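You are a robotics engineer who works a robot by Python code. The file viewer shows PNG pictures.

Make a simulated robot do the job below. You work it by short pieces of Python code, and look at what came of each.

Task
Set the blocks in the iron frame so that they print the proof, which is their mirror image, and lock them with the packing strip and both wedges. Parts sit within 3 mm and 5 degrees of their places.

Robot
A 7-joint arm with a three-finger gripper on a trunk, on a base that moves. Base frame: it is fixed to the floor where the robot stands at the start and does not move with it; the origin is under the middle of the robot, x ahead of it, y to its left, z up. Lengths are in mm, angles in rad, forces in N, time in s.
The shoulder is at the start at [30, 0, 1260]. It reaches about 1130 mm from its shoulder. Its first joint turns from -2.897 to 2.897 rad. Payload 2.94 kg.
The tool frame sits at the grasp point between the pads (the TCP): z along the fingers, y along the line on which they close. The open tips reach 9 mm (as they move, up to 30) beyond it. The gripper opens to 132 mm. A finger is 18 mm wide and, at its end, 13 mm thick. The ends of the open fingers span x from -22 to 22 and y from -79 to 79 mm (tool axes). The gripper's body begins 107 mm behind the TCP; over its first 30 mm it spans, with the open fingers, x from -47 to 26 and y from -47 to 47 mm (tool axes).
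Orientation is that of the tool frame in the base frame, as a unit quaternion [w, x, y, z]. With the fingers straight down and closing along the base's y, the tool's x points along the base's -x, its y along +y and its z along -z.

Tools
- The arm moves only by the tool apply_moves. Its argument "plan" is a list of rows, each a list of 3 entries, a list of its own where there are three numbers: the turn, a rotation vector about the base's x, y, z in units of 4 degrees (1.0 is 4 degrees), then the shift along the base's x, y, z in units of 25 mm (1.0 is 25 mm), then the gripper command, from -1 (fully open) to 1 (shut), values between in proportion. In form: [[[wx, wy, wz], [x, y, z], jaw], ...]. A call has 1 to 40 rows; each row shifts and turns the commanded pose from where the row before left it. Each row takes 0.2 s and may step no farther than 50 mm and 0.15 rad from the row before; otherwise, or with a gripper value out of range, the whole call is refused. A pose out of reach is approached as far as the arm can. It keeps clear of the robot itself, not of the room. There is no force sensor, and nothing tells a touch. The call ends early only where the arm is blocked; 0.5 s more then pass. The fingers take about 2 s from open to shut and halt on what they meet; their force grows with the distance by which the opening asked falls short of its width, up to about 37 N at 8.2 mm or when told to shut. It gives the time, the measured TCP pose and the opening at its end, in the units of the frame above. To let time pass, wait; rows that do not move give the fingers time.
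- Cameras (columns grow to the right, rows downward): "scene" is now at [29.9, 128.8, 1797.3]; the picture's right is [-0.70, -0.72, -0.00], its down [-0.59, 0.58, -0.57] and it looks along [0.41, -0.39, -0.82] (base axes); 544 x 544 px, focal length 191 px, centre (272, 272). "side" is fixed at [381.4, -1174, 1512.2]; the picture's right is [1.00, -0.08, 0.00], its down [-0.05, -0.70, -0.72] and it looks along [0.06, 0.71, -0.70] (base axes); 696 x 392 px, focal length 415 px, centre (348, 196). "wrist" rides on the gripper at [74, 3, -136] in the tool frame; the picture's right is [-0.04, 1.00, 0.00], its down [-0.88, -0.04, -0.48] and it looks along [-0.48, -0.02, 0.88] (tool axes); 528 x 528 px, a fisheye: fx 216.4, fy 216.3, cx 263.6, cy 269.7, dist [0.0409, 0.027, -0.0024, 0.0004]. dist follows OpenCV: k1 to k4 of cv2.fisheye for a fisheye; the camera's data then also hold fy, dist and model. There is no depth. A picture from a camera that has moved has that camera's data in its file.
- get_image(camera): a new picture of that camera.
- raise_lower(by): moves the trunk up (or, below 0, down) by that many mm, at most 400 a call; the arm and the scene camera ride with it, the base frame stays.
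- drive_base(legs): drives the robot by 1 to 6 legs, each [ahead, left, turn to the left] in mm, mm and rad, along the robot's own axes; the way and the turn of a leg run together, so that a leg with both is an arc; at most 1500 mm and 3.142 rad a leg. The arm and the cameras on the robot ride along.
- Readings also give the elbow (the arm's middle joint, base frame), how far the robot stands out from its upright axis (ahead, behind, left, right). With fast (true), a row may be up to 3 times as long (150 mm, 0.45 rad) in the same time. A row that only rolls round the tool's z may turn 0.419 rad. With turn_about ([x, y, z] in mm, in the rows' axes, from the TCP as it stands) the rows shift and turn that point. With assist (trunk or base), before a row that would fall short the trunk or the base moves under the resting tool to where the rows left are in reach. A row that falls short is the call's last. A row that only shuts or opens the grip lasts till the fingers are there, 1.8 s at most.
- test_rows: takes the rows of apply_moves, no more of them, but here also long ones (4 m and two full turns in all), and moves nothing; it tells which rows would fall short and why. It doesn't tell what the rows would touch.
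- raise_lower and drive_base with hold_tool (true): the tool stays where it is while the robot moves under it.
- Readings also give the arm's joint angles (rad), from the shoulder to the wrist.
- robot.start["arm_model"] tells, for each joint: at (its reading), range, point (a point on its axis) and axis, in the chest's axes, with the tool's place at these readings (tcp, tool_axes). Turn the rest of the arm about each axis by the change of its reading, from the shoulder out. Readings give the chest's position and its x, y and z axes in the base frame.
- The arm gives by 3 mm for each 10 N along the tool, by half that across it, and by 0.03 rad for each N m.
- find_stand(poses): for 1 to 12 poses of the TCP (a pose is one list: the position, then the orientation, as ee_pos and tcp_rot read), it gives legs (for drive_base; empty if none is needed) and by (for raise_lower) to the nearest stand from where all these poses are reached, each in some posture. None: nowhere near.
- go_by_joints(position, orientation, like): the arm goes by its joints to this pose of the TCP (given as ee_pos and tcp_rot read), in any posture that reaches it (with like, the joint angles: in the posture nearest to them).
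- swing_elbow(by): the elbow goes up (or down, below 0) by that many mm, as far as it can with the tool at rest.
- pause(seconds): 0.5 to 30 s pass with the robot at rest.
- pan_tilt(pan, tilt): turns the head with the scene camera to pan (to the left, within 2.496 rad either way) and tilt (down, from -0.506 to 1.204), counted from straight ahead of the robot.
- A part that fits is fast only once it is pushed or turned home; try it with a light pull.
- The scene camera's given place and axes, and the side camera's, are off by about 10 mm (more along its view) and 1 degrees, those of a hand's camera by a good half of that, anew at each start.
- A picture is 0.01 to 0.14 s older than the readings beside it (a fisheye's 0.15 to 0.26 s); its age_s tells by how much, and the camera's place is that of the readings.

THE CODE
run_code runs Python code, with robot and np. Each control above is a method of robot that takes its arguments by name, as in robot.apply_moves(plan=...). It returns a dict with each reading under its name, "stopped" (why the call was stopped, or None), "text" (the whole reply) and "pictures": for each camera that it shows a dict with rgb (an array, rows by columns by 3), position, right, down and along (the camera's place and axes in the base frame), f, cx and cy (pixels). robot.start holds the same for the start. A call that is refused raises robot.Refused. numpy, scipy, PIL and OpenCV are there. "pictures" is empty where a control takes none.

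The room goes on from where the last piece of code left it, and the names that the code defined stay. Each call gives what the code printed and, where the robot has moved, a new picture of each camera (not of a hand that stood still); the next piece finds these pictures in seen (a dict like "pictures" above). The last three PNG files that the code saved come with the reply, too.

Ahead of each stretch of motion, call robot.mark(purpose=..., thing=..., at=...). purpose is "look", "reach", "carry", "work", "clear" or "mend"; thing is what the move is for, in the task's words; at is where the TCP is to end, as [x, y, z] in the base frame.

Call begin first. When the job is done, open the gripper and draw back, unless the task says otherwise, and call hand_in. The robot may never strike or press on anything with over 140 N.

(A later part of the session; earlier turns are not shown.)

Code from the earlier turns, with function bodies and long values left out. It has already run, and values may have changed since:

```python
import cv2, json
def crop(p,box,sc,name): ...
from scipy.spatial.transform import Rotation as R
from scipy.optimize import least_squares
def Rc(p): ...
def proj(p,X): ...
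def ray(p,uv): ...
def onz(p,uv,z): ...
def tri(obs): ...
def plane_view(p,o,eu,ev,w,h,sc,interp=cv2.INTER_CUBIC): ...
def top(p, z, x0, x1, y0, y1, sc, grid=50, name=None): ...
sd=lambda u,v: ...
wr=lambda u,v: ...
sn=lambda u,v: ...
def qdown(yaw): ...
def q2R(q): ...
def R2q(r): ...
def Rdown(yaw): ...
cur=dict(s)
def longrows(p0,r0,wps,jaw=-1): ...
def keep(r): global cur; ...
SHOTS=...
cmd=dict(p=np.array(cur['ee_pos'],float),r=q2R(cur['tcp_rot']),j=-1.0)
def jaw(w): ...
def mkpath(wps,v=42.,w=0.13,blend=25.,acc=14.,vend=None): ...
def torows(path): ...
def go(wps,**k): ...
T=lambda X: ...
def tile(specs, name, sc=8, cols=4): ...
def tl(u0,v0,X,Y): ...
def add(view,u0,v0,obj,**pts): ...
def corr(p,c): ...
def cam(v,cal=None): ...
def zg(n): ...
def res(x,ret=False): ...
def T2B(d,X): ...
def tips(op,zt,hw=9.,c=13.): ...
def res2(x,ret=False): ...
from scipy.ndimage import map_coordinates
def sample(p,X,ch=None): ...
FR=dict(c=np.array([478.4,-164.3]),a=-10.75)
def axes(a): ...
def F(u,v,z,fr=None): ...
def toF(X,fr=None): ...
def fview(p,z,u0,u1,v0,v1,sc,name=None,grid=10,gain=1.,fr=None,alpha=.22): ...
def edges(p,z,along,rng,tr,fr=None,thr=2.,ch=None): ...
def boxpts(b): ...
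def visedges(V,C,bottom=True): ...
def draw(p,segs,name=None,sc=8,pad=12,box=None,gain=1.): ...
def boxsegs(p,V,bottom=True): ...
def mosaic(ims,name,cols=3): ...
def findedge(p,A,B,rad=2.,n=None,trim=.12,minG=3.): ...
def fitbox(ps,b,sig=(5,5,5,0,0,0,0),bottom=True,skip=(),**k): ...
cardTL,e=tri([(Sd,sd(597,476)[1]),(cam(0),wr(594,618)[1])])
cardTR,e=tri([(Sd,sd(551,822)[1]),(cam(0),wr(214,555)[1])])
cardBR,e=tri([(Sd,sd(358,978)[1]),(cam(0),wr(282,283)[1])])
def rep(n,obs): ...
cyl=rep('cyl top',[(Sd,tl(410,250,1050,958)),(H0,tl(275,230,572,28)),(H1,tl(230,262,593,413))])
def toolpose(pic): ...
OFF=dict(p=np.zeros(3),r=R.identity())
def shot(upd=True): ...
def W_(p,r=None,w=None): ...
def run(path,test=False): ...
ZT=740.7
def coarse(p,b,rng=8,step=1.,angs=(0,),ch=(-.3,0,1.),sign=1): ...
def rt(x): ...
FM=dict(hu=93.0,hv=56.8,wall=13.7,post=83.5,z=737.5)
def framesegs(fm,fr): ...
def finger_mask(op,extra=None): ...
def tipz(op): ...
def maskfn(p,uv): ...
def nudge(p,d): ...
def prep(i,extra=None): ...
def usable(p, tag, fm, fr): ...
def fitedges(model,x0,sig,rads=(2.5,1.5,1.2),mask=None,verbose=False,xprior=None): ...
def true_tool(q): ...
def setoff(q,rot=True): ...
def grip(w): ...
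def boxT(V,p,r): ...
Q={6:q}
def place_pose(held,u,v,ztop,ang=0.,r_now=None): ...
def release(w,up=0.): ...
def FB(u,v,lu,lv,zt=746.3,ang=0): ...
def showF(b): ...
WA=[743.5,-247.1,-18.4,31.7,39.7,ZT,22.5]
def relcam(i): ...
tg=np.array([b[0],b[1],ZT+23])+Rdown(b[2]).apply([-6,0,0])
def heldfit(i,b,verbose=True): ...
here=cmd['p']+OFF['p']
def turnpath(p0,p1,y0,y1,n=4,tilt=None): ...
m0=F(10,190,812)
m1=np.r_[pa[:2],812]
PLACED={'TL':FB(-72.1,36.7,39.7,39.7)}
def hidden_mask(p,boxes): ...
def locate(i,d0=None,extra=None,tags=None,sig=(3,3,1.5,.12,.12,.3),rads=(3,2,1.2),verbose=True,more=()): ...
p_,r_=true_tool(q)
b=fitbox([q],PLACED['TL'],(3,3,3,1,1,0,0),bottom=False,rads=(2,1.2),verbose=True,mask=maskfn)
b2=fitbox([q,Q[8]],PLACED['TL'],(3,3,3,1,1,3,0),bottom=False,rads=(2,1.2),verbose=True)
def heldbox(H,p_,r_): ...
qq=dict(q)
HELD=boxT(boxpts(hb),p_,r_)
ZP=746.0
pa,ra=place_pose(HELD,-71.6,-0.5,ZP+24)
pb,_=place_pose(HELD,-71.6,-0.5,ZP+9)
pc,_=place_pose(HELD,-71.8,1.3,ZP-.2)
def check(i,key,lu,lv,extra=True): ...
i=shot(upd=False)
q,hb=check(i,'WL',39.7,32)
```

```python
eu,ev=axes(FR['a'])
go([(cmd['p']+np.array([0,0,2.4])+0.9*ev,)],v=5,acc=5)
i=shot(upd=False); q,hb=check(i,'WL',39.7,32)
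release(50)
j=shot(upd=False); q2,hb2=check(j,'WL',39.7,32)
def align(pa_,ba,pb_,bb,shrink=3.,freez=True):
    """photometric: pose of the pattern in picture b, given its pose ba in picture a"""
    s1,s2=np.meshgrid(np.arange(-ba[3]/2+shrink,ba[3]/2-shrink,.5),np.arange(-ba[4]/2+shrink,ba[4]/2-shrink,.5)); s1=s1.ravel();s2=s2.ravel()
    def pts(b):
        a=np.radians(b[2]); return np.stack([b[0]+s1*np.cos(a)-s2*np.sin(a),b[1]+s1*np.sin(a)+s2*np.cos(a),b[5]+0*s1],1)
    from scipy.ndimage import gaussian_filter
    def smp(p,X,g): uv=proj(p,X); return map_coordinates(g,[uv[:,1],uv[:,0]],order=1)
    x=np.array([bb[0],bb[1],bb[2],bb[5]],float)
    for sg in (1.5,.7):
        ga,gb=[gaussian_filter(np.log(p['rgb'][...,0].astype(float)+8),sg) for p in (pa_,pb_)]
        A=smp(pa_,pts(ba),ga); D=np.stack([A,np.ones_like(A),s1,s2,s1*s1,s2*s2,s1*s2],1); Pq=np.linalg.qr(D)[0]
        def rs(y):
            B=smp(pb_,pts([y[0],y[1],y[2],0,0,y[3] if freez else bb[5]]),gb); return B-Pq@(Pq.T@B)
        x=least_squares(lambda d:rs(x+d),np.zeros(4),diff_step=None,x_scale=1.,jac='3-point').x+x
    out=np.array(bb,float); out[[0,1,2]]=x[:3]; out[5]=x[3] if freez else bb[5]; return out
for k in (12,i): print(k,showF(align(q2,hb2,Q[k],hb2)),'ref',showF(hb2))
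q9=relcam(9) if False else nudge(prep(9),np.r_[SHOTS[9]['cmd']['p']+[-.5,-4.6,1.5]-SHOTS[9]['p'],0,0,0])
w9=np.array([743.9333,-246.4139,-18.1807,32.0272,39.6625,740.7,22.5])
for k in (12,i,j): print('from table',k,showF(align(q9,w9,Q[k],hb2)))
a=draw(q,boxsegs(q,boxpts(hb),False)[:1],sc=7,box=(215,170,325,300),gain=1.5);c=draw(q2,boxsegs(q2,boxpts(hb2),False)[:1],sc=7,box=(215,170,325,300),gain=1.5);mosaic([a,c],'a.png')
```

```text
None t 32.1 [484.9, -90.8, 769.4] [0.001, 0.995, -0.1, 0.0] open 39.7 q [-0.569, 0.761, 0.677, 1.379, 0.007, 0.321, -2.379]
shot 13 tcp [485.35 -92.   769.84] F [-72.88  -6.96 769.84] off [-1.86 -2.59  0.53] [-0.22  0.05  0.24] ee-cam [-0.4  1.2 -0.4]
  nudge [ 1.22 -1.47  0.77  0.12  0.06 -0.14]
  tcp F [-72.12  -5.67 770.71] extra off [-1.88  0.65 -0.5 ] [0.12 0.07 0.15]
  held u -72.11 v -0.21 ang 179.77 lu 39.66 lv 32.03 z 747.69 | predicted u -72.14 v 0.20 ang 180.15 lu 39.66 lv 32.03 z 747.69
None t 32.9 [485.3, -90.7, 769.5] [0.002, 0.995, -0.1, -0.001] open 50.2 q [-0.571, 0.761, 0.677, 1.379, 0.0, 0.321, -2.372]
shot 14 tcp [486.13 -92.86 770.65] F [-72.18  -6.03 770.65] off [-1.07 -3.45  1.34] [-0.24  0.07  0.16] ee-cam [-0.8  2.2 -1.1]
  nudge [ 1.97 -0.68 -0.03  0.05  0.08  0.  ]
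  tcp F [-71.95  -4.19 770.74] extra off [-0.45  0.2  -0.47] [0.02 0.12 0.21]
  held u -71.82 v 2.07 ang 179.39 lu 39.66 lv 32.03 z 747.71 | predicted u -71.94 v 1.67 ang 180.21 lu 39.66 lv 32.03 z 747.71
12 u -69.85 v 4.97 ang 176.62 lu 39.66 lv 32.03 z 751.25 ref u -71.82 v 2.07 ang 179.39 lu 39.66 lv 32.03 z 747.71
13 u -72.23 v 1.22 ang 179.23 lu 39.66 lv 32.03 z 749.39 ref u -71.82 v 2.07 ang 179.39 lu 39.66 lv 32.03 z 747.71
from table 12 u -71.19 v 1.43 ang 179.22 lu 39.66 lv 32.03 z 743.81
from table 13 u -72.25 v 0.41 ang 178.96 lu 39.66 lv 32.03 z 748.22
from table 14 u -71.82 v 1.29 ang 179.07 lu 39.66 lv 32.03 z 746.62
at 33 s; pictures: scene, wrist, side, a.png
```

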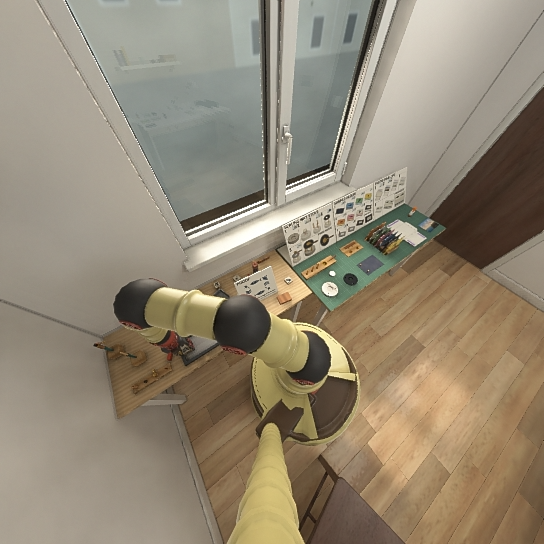

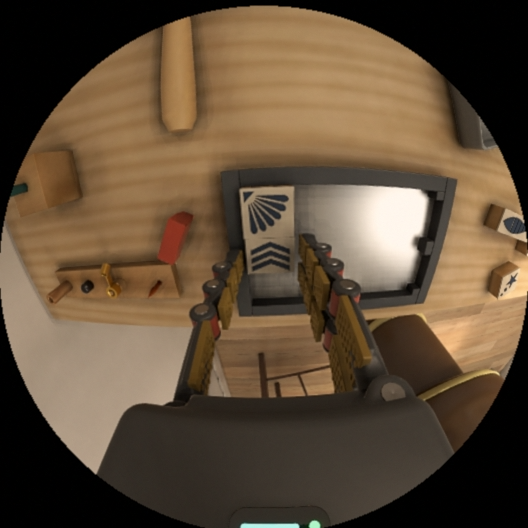

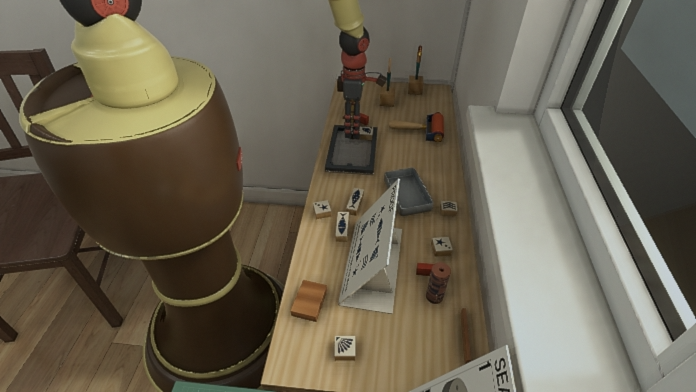

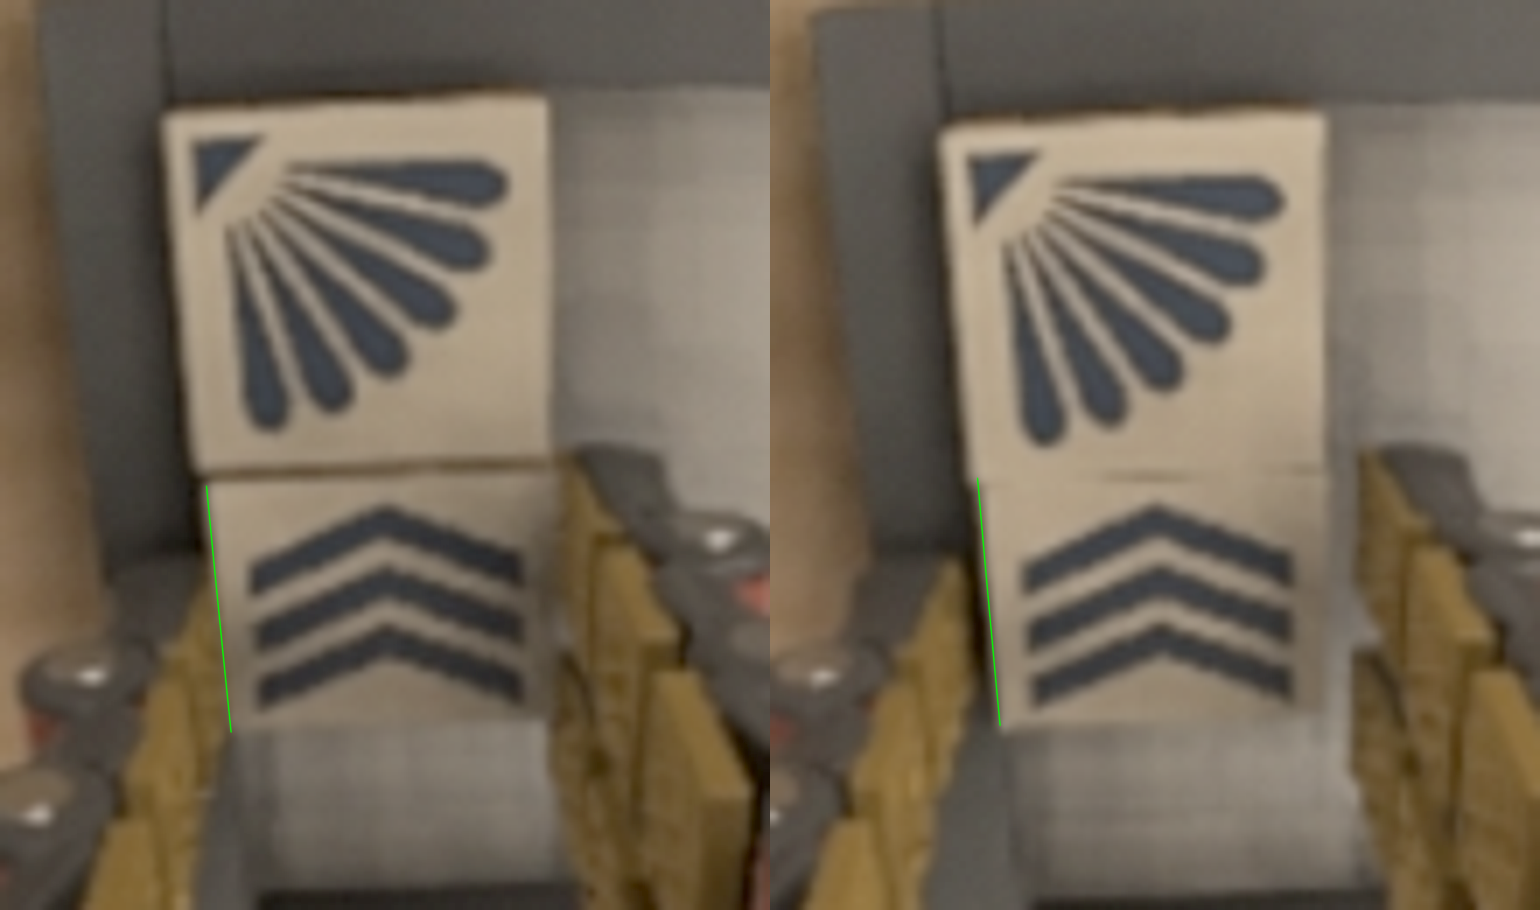

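```python
PLACED['WL']=FB(-71.9,1.0,39.8,31.9,746.)
def boxcloud(x0,x1,y0,y1,z0,z1,st=6.):
    g=[np.linspace(a,b,max(2,int(np.ceil((b-a)/st))+1)) for a,b in((x0,x1),(y0,y1),(z0,z1))]
    X=np.stack(np.meshgrid(*g,indexing='ij'),-1); m=np.ones(X.shape[:3],bool); m[1:-1,1:-1,1:-1]=False; return X[m]
def cylcloud(r,z0,z1,st=7.):
    a=np.linspace(0,2*np.pi,32,endpoint=False); return np.array([(r*np.cos(t),r*np.sin(t),z) for t in a for z in np.arange(z0,z1+.1,st)])
BODY=np.vstack([boxcloud(-26,26,-47,47,-160,-107),boxcloud(-47,-26,-22,22,-155,-107),cylcloud(38,-180,-150),cylcloud(35,-240,-180),cylcloud(41,-300,-245),boxcloud(62,97,-20,20,-182,-133),boxcloud(30,62,-10,10,-170,-150)])
def cloud(op):
    zt=tipz(op); h=op/2
    return np.vstack([BODY,boxcloud(-22.5,22.5,h,h+13,zt-20,zt,4),boxcloud(-23,23,h,h+18,zt-60,zt-20),boxcloud(-24,24,h,h+24,zt-90,zt-60),boxcloud(-24,24,min(h,20),max(h+24,47),-107,zt-90),
      boxcloud(-9.5,9.5,-h-13,-h,zt-20,zt,4),boxcloud(-11,11,-h-18,-h,zt-60,zt-20),boxcloud(-12,12,-h-24,-h,zt-90,zt-60),boxcloud(-12,12,-max(h+24,47),-min(h,20),-107,zt-90)])
def sdbox(P,lo,hi):
    d=np.maximum(np.array(lo)-P,P-np.array(hi)); return np.linalg.norm(np.maximum(d,0),axis=1)+np.minimum(d.max(1),0)
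ce=(cardTR-cardTL)/np.linalg.norm(cardTR-cardTL); ce[2]=0; cn=np.array([-ce[1],ce[0],0]); cL=np.linalg.norm(cardTR-cardTL)
print(cn,(cardBR-cardTL)@cn,(np.array([566,-510,720])-cardTL)@cn)
def sdcard(X):
    a=(X-cardTL)@ce; b=(X-cardTL)@cn; z=X[:,2]
    n1=np.array([-(887-720.),95.]); n1/=np.linalg.norm(n1)
    d1=b*n1[0]+(z-887)*n1[1]; n2=np.array([167.,22.]);n2/=np.linalg.norm(n2); d2=b*n2[0]+(z-887)*n2[1]
    d=np.stack([np.maximum(np.maximum(d1,d2),z-887),np.maximum(-a,a-cL)],1); return np.linalg.norm(np.maximum(d,0),axis=1)+np.minimum(d.max(1),0)
def clearance(p,r,op,held=None):
    C=cloud(op)
    if held is not None: C=np.vstack([C,held])
    X=p+r.apply(C); P=toF(X)
    dc=np.stack([np.hypot(X[:,0]-cyl[0],X[:,1]-cyl[1])-19.5,X[:,2]-818],1)
    return dict(sill=sdbox(P,(127,283.5,953),(1500,500,981)).min(),wall=338-P[:,1].max(),card=sdcard(X).min(),cyl=(np.linalg.norm(np.maximum(dc,0),axis=1)+np.minimum(dc.max(1),0)).min(),poster=sdbox(P,(705,150,720),(1200,340,1005)).min(),low=X[:,2].min())
def chk(path,held=None):
    out={}
    prev=(cmd['p'],cmd['r'],cmd['j'])
    for k,st in enumerate(path):
        for f in (.5,1.):
            p=prev[0]+(st[0]-prev[0])*f; r=R.from_rotvec((st[1]*prev[1].inv()).as_rotvec()*f)*prev[1]
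            c=clearance(p+OFF['p'],OFF['r']*r,(1-st[2])/2*132.2,held)
            for n,v in c.items():
                if n not in out or v<out[n][0]: out[n]=(round(float(v),1),k)
        prev=st
    print(len(path),'rows',out); return out
def Rt(yaw,tilt,about=None):
    """yaw, with the top of the hand leaning towards the robot side (-v) by tilt"""
    ax=np.array([-np.sin(np.radians(about if about is not None else yaw)),np.cos(np.radians(about if about is not None else yaw)),0])
    return R.from_rotvec(-ax*np.radians(tilt))*Rdown(yaw)
print(Rt(0,10).apply([0,0,-100]))
q9=nudge(prep(9),np.r_[SHOTS[9]['cmd']['p']+[-.5,-4.6,1.5]-SHOTS[9]['p'],0,0,0]); q9['mask']=None
S2=fitbox([q9,Q.get(4) or locate(4,(1.5,-2.7,1.4,0,0,0),verbose=False)[0]],coarse(q9,[654,-563.3,-1,39.8,39.8,ZT,22.5],12),(5,5,5,0,0,0,0),bottom=False,rads=(2,1.2)); print(S2)
WB=fitbox([q9,Q[4]],coarse(q9,[703.5,-440.3,-12,39.8,31.9,ZT,22.5],10),(5,5,5,0,0,0,0),bottom=False,rads=(2,1.2)); print(WB)
mosaic([draw(q9,boxsegs(q9,boxpts(S2)),sc=10),draw(q9,boxsegs(q9,boxpts(WB)),sc=10),draw(Q[4],boxsegs(Q[4],boxpts(S2)),sc=10)],'a.png')
OFF['p']=np.array([0,-4.,1.5]); OFF['r']=R.identity()
here=cmd['p']+OFF['p']; rg=Rt(S2[2],2)
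g=np.array([S2[0],S2[1],ZT])-rg.apply([-3.5,0,24])
pre=g+[0,0,24]-6*ev
m0=np.r_[here[:2],812]; m1=F(190,215,815)
path=mkpath([W_(m0-[0,0,8])]+turnpath(m0,m1,169.25,10)+[W_(F(350,222,812),rg,54),W_(pre)],v=45,w=.145,blend=25); chk(path)
print(clearance(g,rg,54),clearance(pre,rg,54))
```

```text
[ 0.9663 -0.2573  0.    ] -92.8416528075417 19.362004621893526
[-17.3648   0.      98.4808]
  nudge [ 0.99 -3.63  0.37 -0.08 -0.01 -0.18]
[ 654.5811 -563.8752    0.5337   39.8      39.8     740.7      22.5   ]
[ 703.4609 -441.1995  -11.1926   39.8      31.9     740.7      22.5   ]
28 rows {'sill': (5.7, 27), 'wall': (54.2, 27), 'card': (31.1, 27), 'cyl': (59.7, 27), 'poster': (291.9, 27), 'low': (748.4, 0)}
{'sill': np.float64(11.256835665860537), 'wall': np.float64(48.22606497346919), 'card': np.float64(12.233985512430603), 'cyl': np.float64(60.3459232599865), 'poster': np.float64(291.9094097253693), 'low': np.float64(734.0584579340845)} {'sill': np.float64(8.008763934535416), 'wall': np.float64(54.22606497346919), 'card': np.float64(31.096960423396695), 'cyl': np.float64(59.73962246423485), 'poster': np.float64(291.9094097253693), 'low': np.float64(758.0584579340845)}
at 33 s; pictures: none, as the robot has not moved
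```

```python
pre=g+[0,0,20]-9*ev
path=mkpath([W_(m0-[0,0,8])]+turnpath(m0,m1,169.25,10)+[W_(F(352,216,806),rg,54),W_(pre)],v=45,w=.145,blend=25); chk(path)
robot.mark(purpose='reach',thing='star block',at=[float(v) for v in g])
run(path)
i=shot(upd=False); q=relcam(i)
b=fitbox([q],coarse(q,S2),(5,5,5,2,2,0,0),bottom=False,rads=(1.5,1.2),verbose=True); print(b); setoff(q)
draw(q,boxsegs(q,boxpts(b)),'a.png',sc=5,box=(130,150,380,340),gain=1.5)
```

```text
28 rows {'sill': (11.2, 27), 'wall': (57.2, 27), 'card': (27.1, 27), 'cyl': (59.4, 27), 'poster': (291.9, 27), 'low': (748.4, 0)}
None t 39.9 [640.2, -558.4, 784.3] [0.016, -0.005, 1.0, 0.001] open 52.7 q [0.267, 0.871, 0.578, 1.197, 0.026, 0.457, -0.3]
shot 15 tcp [ 640.69 -559.32  785.86] F [357.27 232.82 785.86] off [-0.72 -1.08  2.8 ] [0.18 0.06 0.03] ee-cam [-0.5  0.9 -1.6]
   edges 12:0.02 15:-0.01 14:-0.01 17:-0.14
[ 655.9931 -564.1973   -0.8618   40.2236   39.6249  740.7      22.5   ]
true tcp [ 641.4  -562.24  784.56] F [360.   234.07 784.56] off [ 0.  -4.   1.5] [0.18 0.06 0.03]
at 40 s; pictures: scene, wrist, side, a.png
```

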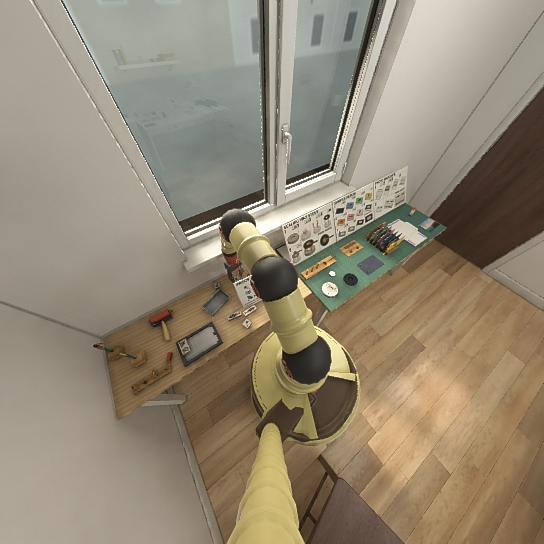

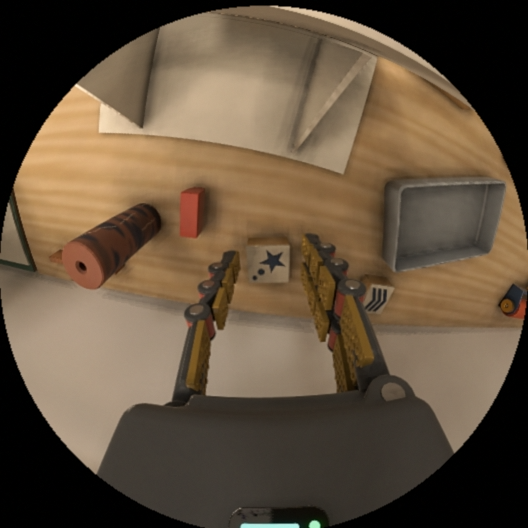

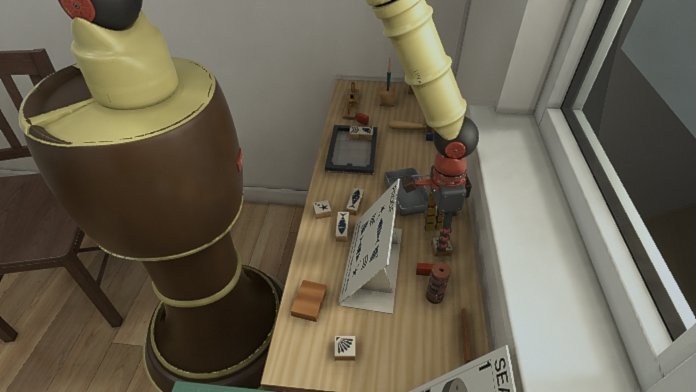

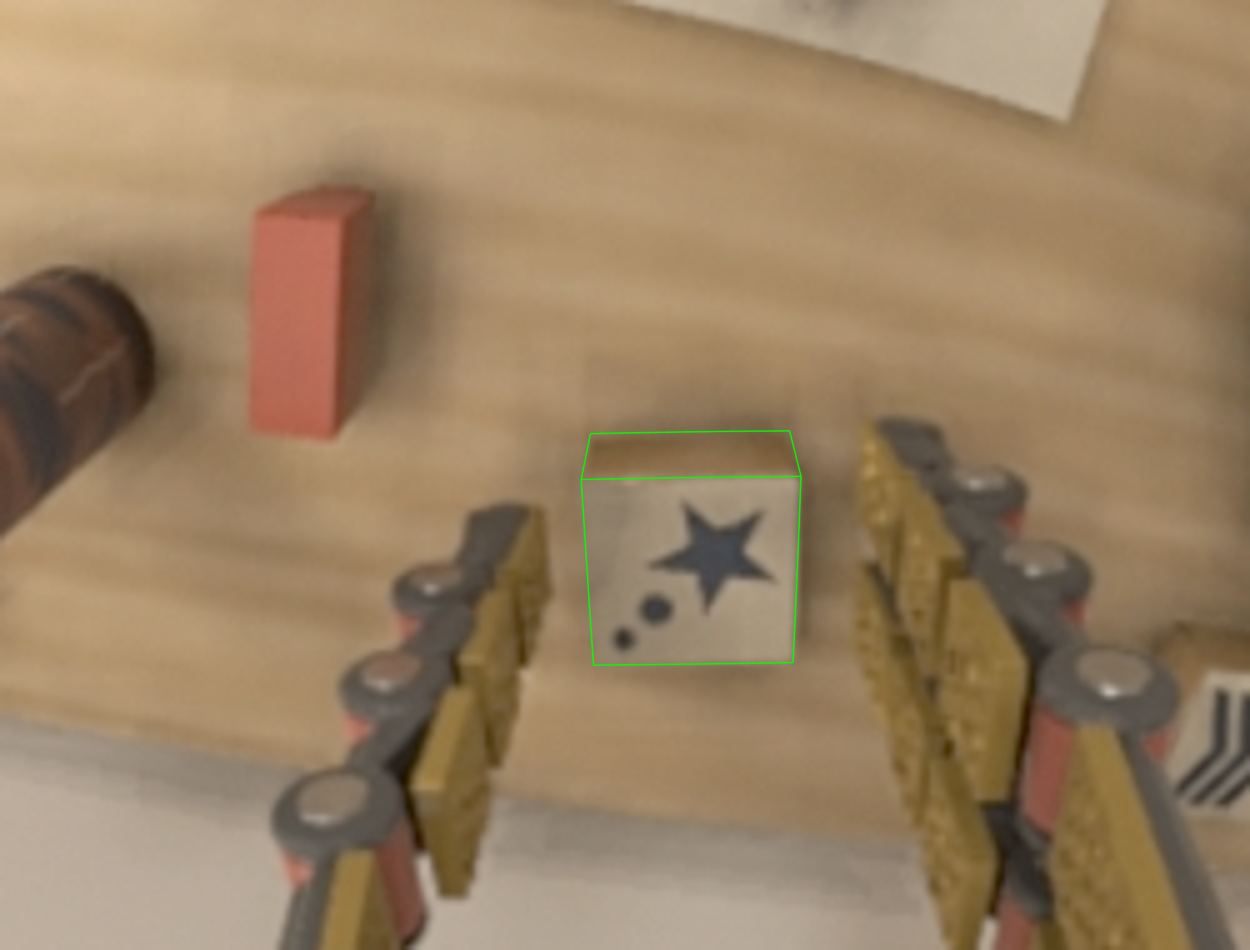

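```python
Q[15]=q; S2=b
rg=Rt(b[2],2); g=np.array([b[0],b[1],ZT])-rg.apply([-4.5,0,23.7])
path=mkpath([W_(g+[0,0,8],rg),W_(g)],v=12,acc=8,blend=4); chk(path); run(path); grip(36)
i=shot(upd=False); HELD,q,bb=heldfit(i,b)
assert 38.5<cur['opening']<41
here=cmd['p']+OFF['p']; ZP=746.2
OFF['p']=np.array([-.3,-4.3,1.4])
pa,ra=place_pose(HELD,-71.8,-36.5,ZP+26,r_now=R.from_euler('z',-10,degrees=True)*OFF['r']*cmd['r'])
path=mkpath([W_(here+[0,0,14]-3*ev),W_(F(350,218,808)),W_(F(240,195,815),ra),W_(np.r_[pa[:2],815]),W_(pa)],v=45,blend=22); chk(path,HELD)
robot.mark(purpose='carry',thing='star block',at=[float(v) for v in pa-[0,0,26]])
run(path)
def hover(i,keys=()):
    global HELD
    q,x=locate(i,extra=HELD,verbose=False); setoff(q); p_,r_=true_tool(q)
    for k in keys:
        b=fitbox([q],PLACED[k],(1.5,1.5,1.5,0,0,0,0),bottom=False,rads=(1.5,1.2),mask=maskfn,verbose=True); print(' ',k,showF(b),'| was',showF(PLACED[k]))
    qq=dict(q);qq['mask']=None; h0=heldbox(HELD,p_,r_)
    hb=fitbox([qq],h0,(2,2,2,0,0,0,0),bottom=False,rads=(1.5,1.2),verbose=True); print('  held',showF(hb),'| predicted',showF(h0))
    V=p_+r_.apply(HELD); print('  tilt of held',(V[:4,2]-V[:4,2].mean()).round(2))
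    segs=[(A,B) for A,B,t in framesegs(FM,FR)]+boxsegs(q,boxpts(hb))
    for k in PLACED: segs+=boxsegs(q,boxpts(PLACED[k]),False)
    draw(q,segs,'a.png',sc=6,pad=6,gain=1.4)
    return q,hb
i=shot(upd=False); q,hb=hover(i,['WL'])
```

```text
3 rows {'sill': (8.6, 1), 'wall': (48.1, 1), 'card': (12.5, 2), 'cyl': (59.5, 0), 'poster': (291.7, 0), 'low': (733.7, 2)}
None t 41.0 [649.5, -563.4, 762.9] [0.018, 0.006, 1.0, -0.001] open 52.7 q [0.265, 0.929, 0.565, 1.15, 0.016, 0.456, -0.267]
None t 42.3 [649.7, -561.3, 764.3] [0.018, 0.006, 1.0, -0.001] open 39.5 q [0.265, 0.93, 0.564, 1.147, 0.017, 0.461, -0.267]
shot 16 tcp [ 649.26 -561.84  765.93] F [358.14 241.71 765.93] off [-1.41 -1.72  3.21] [0.11 0.15 0.17] ee-cam [ 0.4  0.5 -1.6]
   edges 16:0.14 17:0.23 16:0.49 19:0.40
in hand [-4.02 -0.13 23.68] yaw -179.71
16 rows {'sill': (10.2, 1), 'wall': (50.6, 0), 'card': (14.0, 0), 'cyl': (65.2, 0), 'poster': (293.5, 0), 'low': (725.4, 0)}
None t 46.6 [450.7, -83.6, 795.9] [0.018, 0.09, 0.996, -0.004] open 39.5 q [-0.632, 0.632, 0.756, 1.456, -0.103, 0.272, 0.911]
shot 17 tcp [451.31 -82.91 796.3 ] F [-75.45 -42.09 796.3 ] off [-0.42 -0.7   1.97] [0.12 0.03 0.18] ee-cam [-0.6 -0.7 -0.4]
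  nudge [ 0.59 -1.62  0.35  0.01 -0.   -0.  ]
true tcp [451.9  -84.52 796.65] F [-73.98 -41.21 796.65] off [ 0.17 -2.31  2.32] [0.13 0.03 0.18]
   edges 4:-0.09 13:-0.01 4:0.02 -
  WL u -71.62 v 2.29 ang -1.25 lu 39.80 lv 31.90 z 746.00 | was u -71.90 v 1.00 ang 0.00 lu 39.80 lv 31.90 z 746.00
   edges 14:0.68 13:-0.22 14:0.15 17:-0.26
  held u -73.49 v -36.76 ang -0.26 lu 39.62 lv 40.22 z 773.12 | predicted u -73.84 v -36.39 ang 0.15 lu 39.62 lv 40.22 z 773.12
  tilt of held [ 0.    0.03 -0.   -0.03]
at 47 s; pictures: scene, wrist, side, a.png
```

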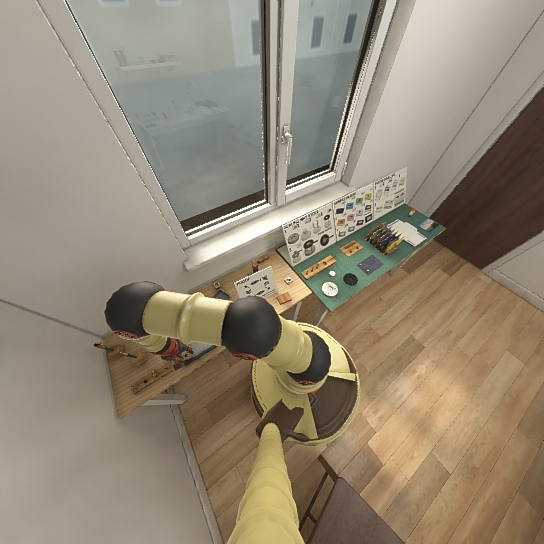

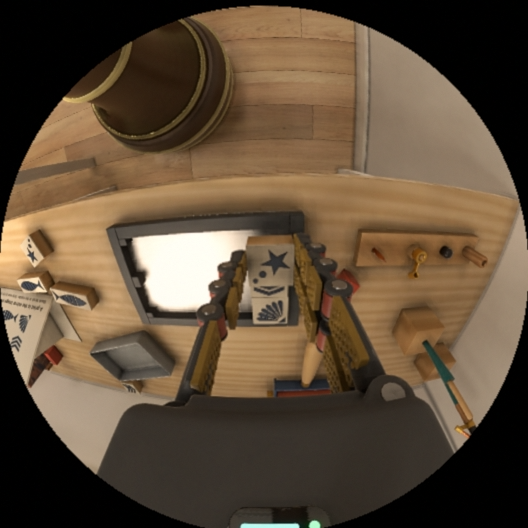

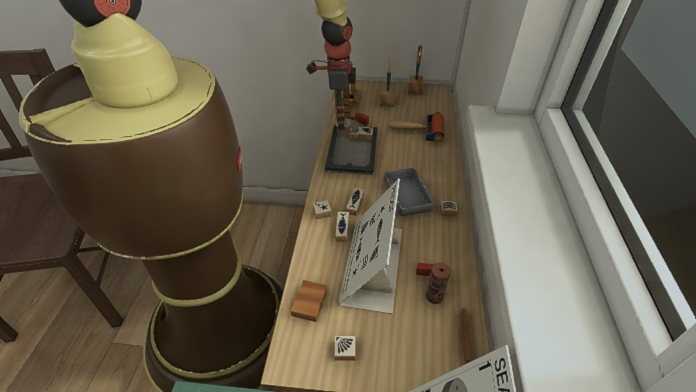

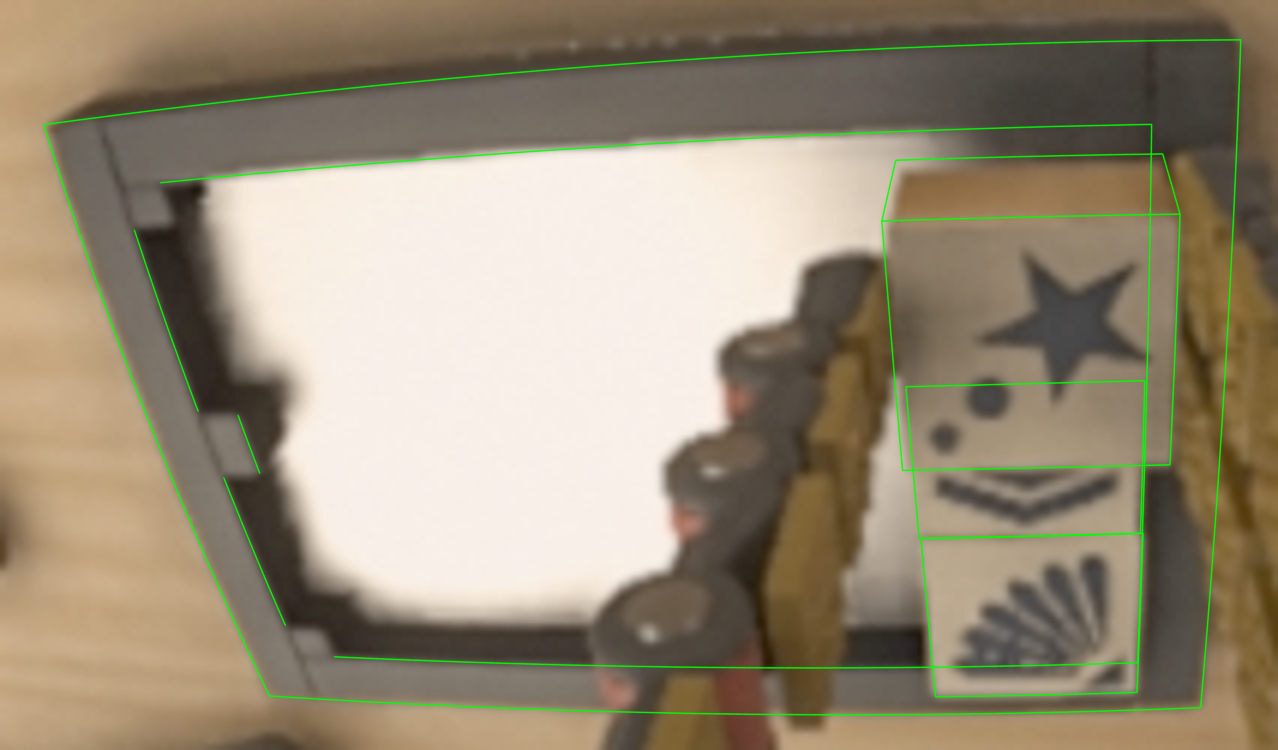

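```python
HB=20.3
def seth(H): 
    H=H.copy(); d=H[4]-H[0]; H[4:]=H[:4]+d/np.linalg.norm(d)*HB; return H
HELD=seth(HELD)
def heldbox(H,p_,r_):
    V=p_+r_.apply(H); c=V[:4].mean(0); e1=V[1]-V[0]; e2=V[3]-V[0]
    return np.array([c[0],c[1],np.degrees(np.arctan2(e1[1],e1[0])),np.linalg.norm(e1),np.linalg.norm(e2),c[2],np.linalg.norm(V[4]-V[0])])
REF={'TL':(Q[14],fitbox([Q[14]],PLACED['TL'],(1,1,1,0,0,0,0),bottom=False,skip=[(3,0)],rads=(1.5,1.2)))}; print(showF(REF['TL'][1]))
print('TL by pattern',showF(align(*REF['TL'],q,REF['TL'][1],freez=False)))
p_,r_=true_tool(q)
print('held by pattern',showF(align(Q[15],S2,q,heldbox(HELD,p_,r_),freez=False)))
pa,ra=place_pose(HELD,-71.9,-36.0,ZP+23); pb,_=place_pose(HELD,-71.9,-35.9,760.5)
go([W_(pa,ra),W_(pb)],v=7,acc=5,blend=2)
i=shot(upd=False); q,hb=hover(i)
print('TL by pattern',showF(align(*REF['TL'],q,REF['TL'][1],freez=False)))
p_,r_=true_tool(q)
print('held by pattern',showF(align(Q[15],S2,q,heldbox(HELD,p_,r_),freez=False)))
```

```text
u -72.32 v 37.07 ang -0.34 lu 39.90 lv 39.90 z 746.00
TL by pattern u -72.24 v 37.75 ang 0.16 lu 39.90 lv 39.90 z 746.00
held by pattern u -73.94 v -36.28 ang -0.73 lu 39.62 lv 40.22 z 773.12
None t 47.4 [450.1, -86.1, 782.9] [0.017, 0.094, 0.995, -0.004] open 39.5 q [-0.628, 0.658, 0.761, 1.436, -0.112, 0.26, 0.925]
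shot 18 tcp [450.66 -86.18 783.64] F [-72.12 -42.12 783.64] off [-1.2  -1.96  1.93] [-0.04 -0.09 -0.13] ee-cam [-0.6  0.1 -0.7]
  nudge [ 1.07 -2.46  2.39 -0.03  0.07  0.01]
true tcp [451.57 -88.7  785.94] F [-69.82 -40.76 785.94] off [-0.29 -4.48  4.23] [-0.07 -0.02 -0.12]
   edges 15:0.63 14:-0.10 15:0.07 19:-0.08
  held u -69.20 v -36.17 ang -1.34 lu 39.62 lv 40.22 z 762.42 | predicted u -69.58 v -35.92 ang -0.30 lu 39.62 lv 40.22 z 762.42
  tilt of held [ 0.04  0.09 -0.04 -0.09]
TL by pattern u -72.14 v 37.60 ang -0.02 lu 39.90 lv 39.90 z 746.00
held by pattern u -69.68 v -35.81 ang -1.07 lu 39.62 lv 40.22 z 762.42
at 47 s; pictures: scene, wrist, side, a.png
```

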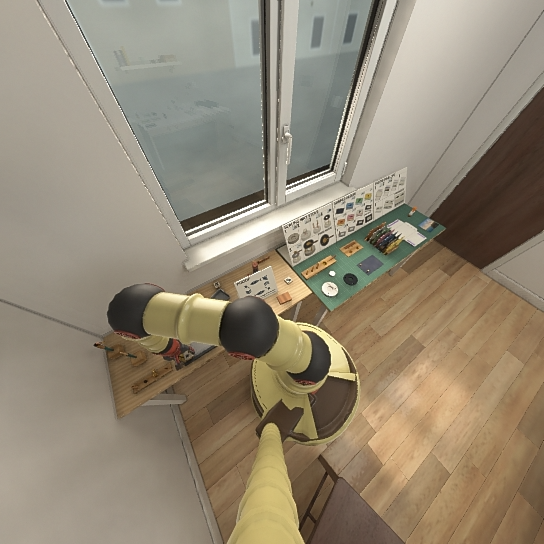

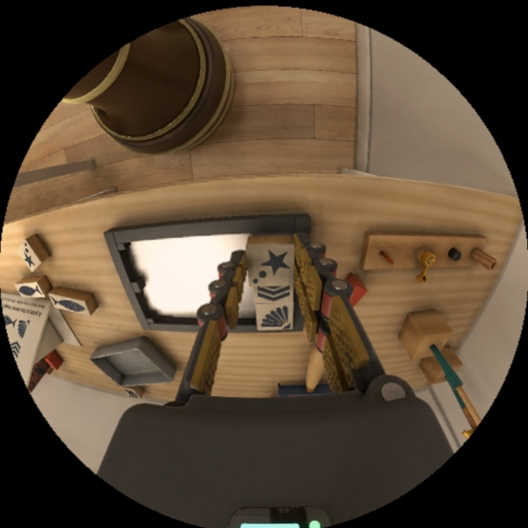

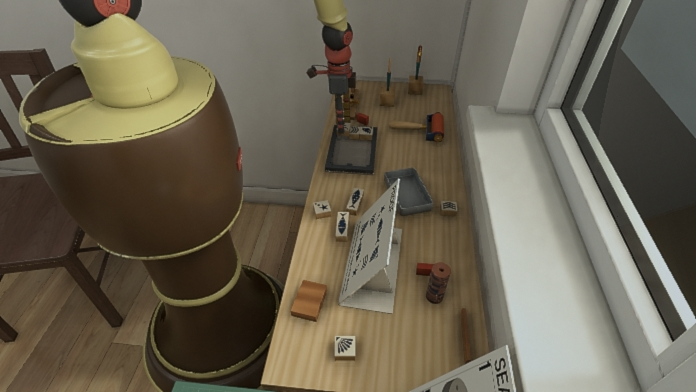

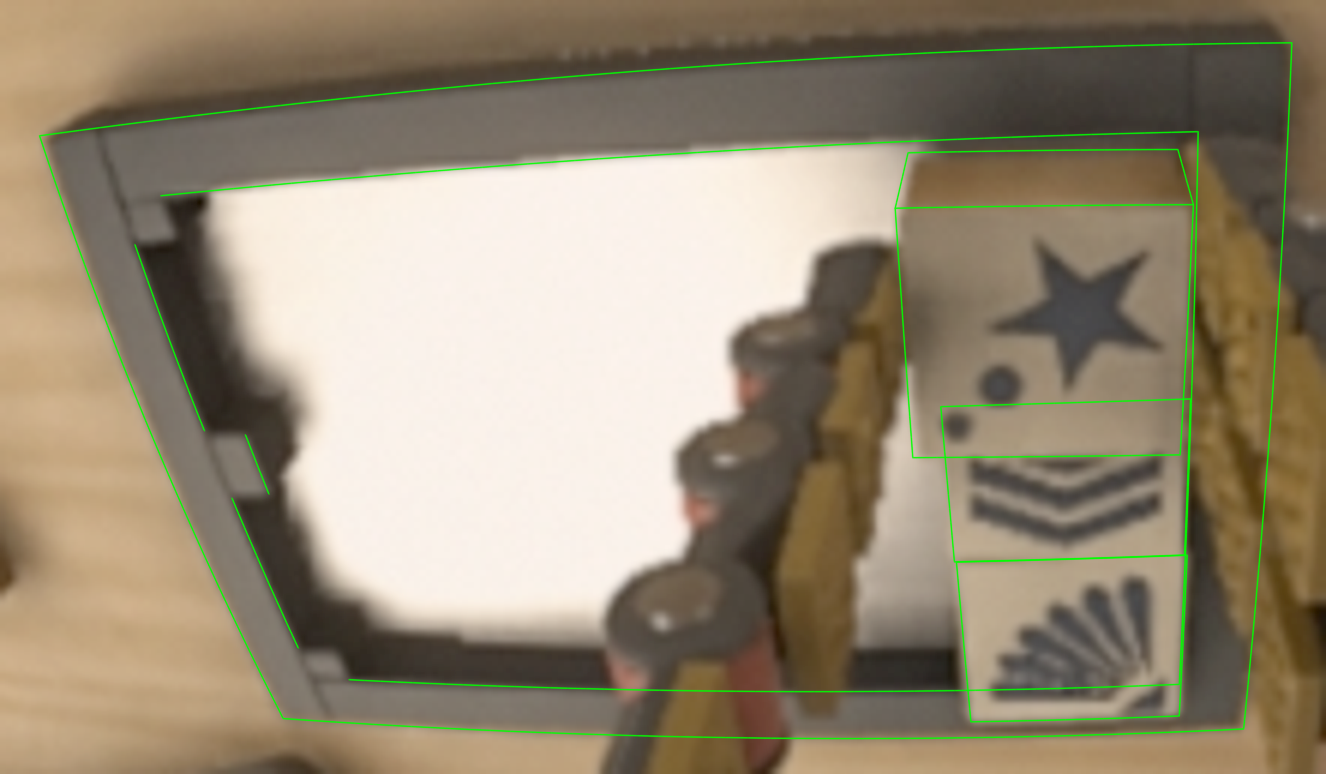

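```python
i=shot(upd=False); q,hb=hover(i)
print('TL by pattern',showF(align(*REF['TL'],q,REF['TL'][1],freez=False)))
p_,r_=true_tool(q)
print('held by pattern',showF(align(Q[15],S2,q,heldbox(HELD,p_,r_),freez=False)))
```

```text
shot 19 tcp [450.66 -86.18 783.64] F [-72.12 -42.12 783.64] off [-1.2  -1.96  1.93] [-0.04 -0.09 -0.13] ee-cam [-0.6  0.1 -0.7]
  nudge [ 1.01 -2.47  2.57 -0.02  0.09  0.06]
true tcp [451.49 -88.61 786.09] F [-69.89 -40.86 786.09] off [-0.38 -4.38  4.38] [-0.06  0.   -0.07]
   edges 16:0.59 14:-0.12 15:0.11 19:-0.11
  held u -69.34 v -36.29 ang -1.10 lu 39.62 lv 40.22 z 762.57 | predicted u -69.66 v -36.03 ang -0.25 lu 39.62 lv 40.22 z 762.57
  tilt of held [ 0.04  0.08 -0.04 -0.08]
TL by pattern u -72.30 v 37.60 ang 0.01 lu 39.90 lv 39.90 z 746.00
held by pattern u -69.76 v -35.92 ang -1.01 lu 39.62 lv 40.22 z 762.57
at 47 s; pictures: a.png
```

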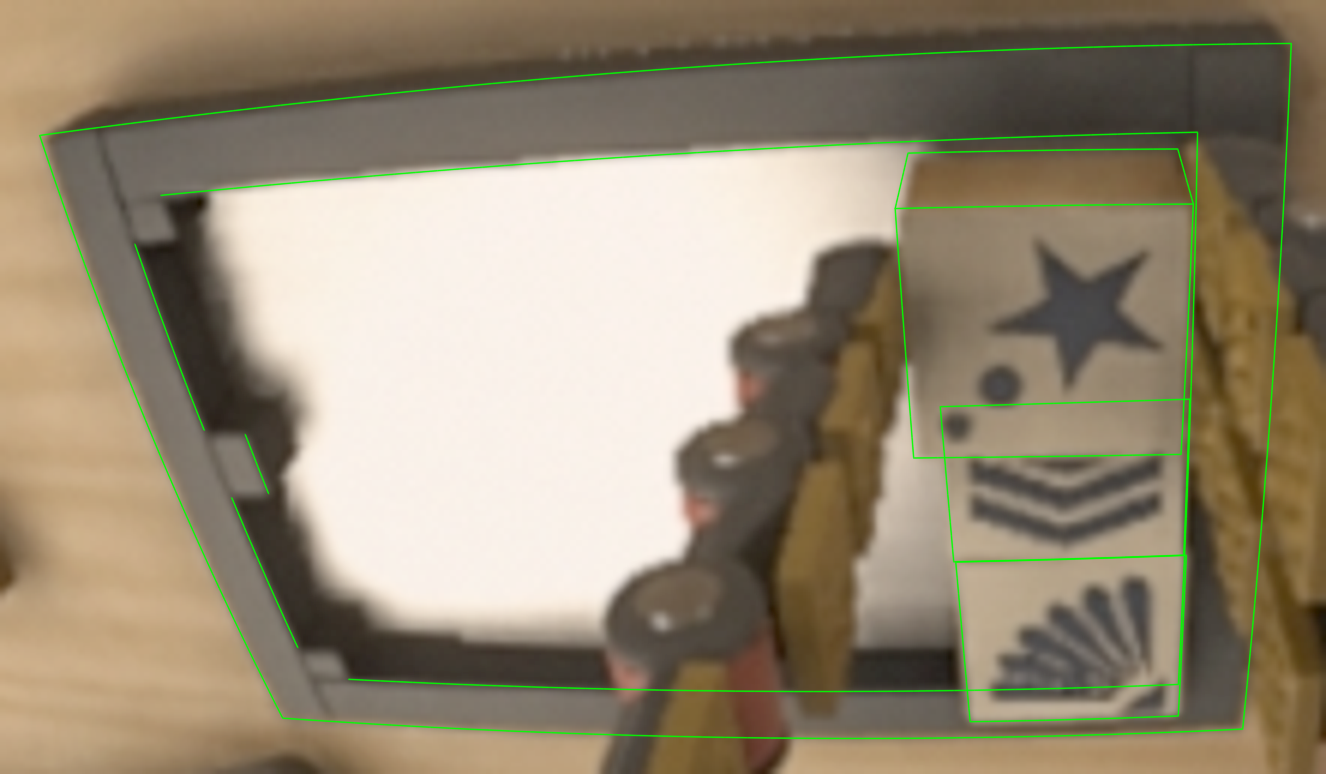

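```python
keep(robot.pause(seconds=0.5))
i=shot(upd=False); q,hb=hover(i)
print('TL by pattern',showF(align(*REF['TL'],q,REF['TL'][1],freez=False)))
p_,r_=true_tool(q)
print('held by pattern',showF(align(Q[15],S2,q,heldbox(HELD,p_,r_),freez=False)))
```

```text
None t 47.9 [450.2, -86.2, 783.2] [0.017, 0.094, 0.995, -0.004] open 39.5 q [-0.628, 0.658, 0.761, 1.436, -0.112, 0.26, 0.923]
shot 20 tcp [450.83 -86.24 783.87] F [-72.1  -41.95 783.87] off [-1.04 -2.01  2.16] [-0.01 -0.12 -0.15] ee-cam [-0.6  0.  -0.7]
  nudge [ 1.48 -2.24 -0.16  0.01  0.17 -0.02]
true tcp [451.89 -88.49 783.46] F [-70.08 -40.49 783.46] off [ 0.02 -4.27  1.75] [-0.    0.06 -0.17]
   edges 16:0.63 15:-0.08 15:0.07 19:-0.05
  held u -69.48 v -35.78 ang -1.12 lu 39.62 lv 40.22 z 759.93 | predicted u -69.86 v -35.68 ang -0.35 lu 39.62 lv 40.22 z 759.93
  tilt of held [ 0.05  0.04 -0.05 -0.04]
TL by pattern u -72.20 v 37.58 ang -0.26 lu 39.90 lv 39.90 z 746.00
held by pattern u -69.95 v -35.59 ang -1.13 lu 39.62 lv 40.22 z 759.93
at 48 s; pictures: scene, wrist, side, a.png
```

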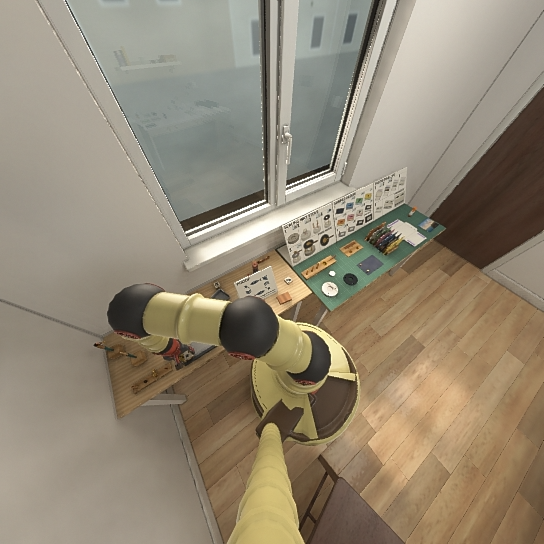

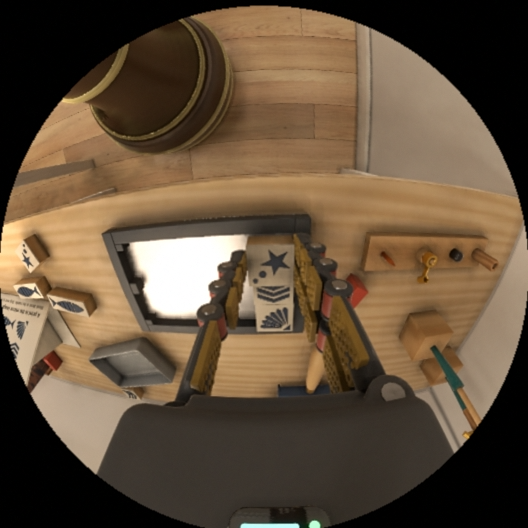

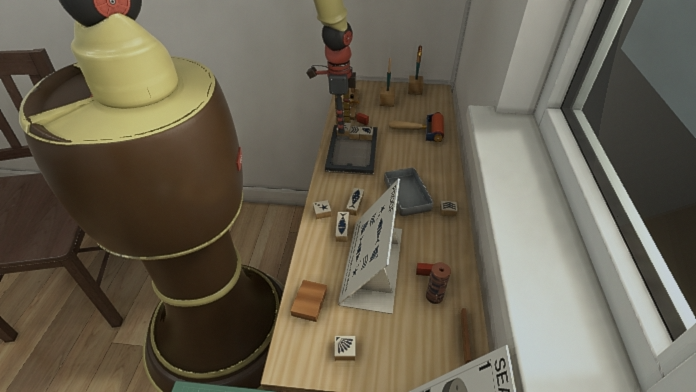

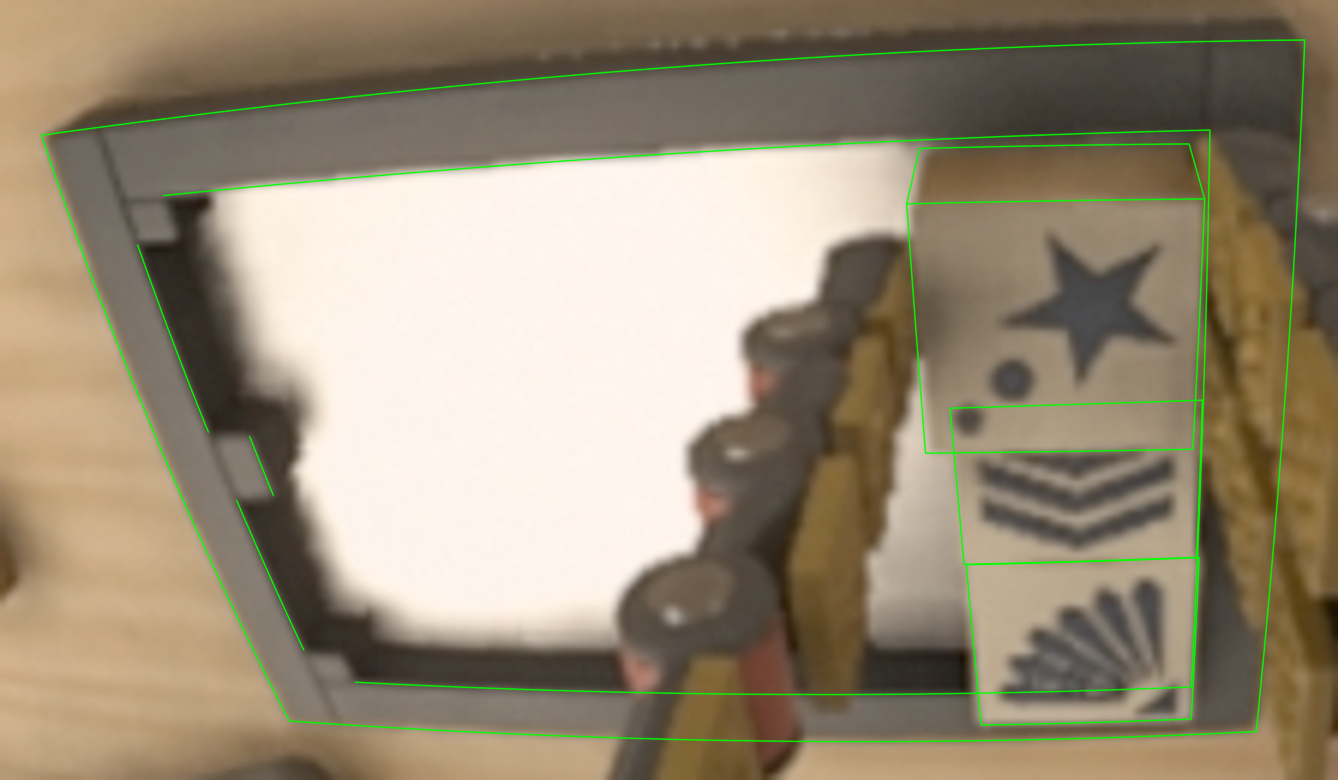

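```python
hb[:2]=(hb[:2]+align(Q[15],S2,q,hb,freez=False)[:2])/2
HELD=boxT(boxpts(hb),p_,r_); ZP=745.6
def settle_shot():
    r=robot.pause(seconds=0.5)
    for k in r:
        if k not in('pictures','text'): cur[k]=r[k]
    return shot(upd=False)
pa,ra=place_pose(HELD,-71.0,-35.8,758.5); pb,_=place_pose(HELD,-71.3,-35.8,753); pc,_=place_pose(HELD,-72.0,-35.8,ZP)
go([W_(pa,ra),W_(pb),W_(pc)],v=5,acc=4,blend=1.5)
i=settle_shot(); q,hb=check(i,'BL',39.8,39.8)
draw(q,boxsegs(q,boxpts(hb),False),'a.png',sc=7,box=(205,200,345,360),gain=1.5)
```

```text
None t 49.0 [451.9, -84.9, 770.2] [0.015, 0.083, 0.996, -0.003] open 39.5 q [-0.628, 0.691, 0.759, 1.414, -0.099, 0.253, 0.892]
shot 21 tcp [452.64 -84.81 770.96] F [-73.84 -40.43 770.96] off [ 0.49 -2.76  3.58] [ 0.03  0.03 -0.05] ee-cam [-0.7 -0.1 -0.8]
  nudge [-0.09 -1.43 -0.05 -0.04  0.12  0.13]
  tcp F [-72.46 -40.52 770.74] extra off [0.12 0.17 1.61] [-0.01  0.1   0.25]
  held u -72.14 v -35.13 ang 1.14 lu 39.62 lv 40.22 z 747.20 | predicted u -72.20 v -35.75 ang 0.25 lu 39.62 lv 40.22 z 747.20
at 50 s; pictures: scene, wrist, side, a.png
```

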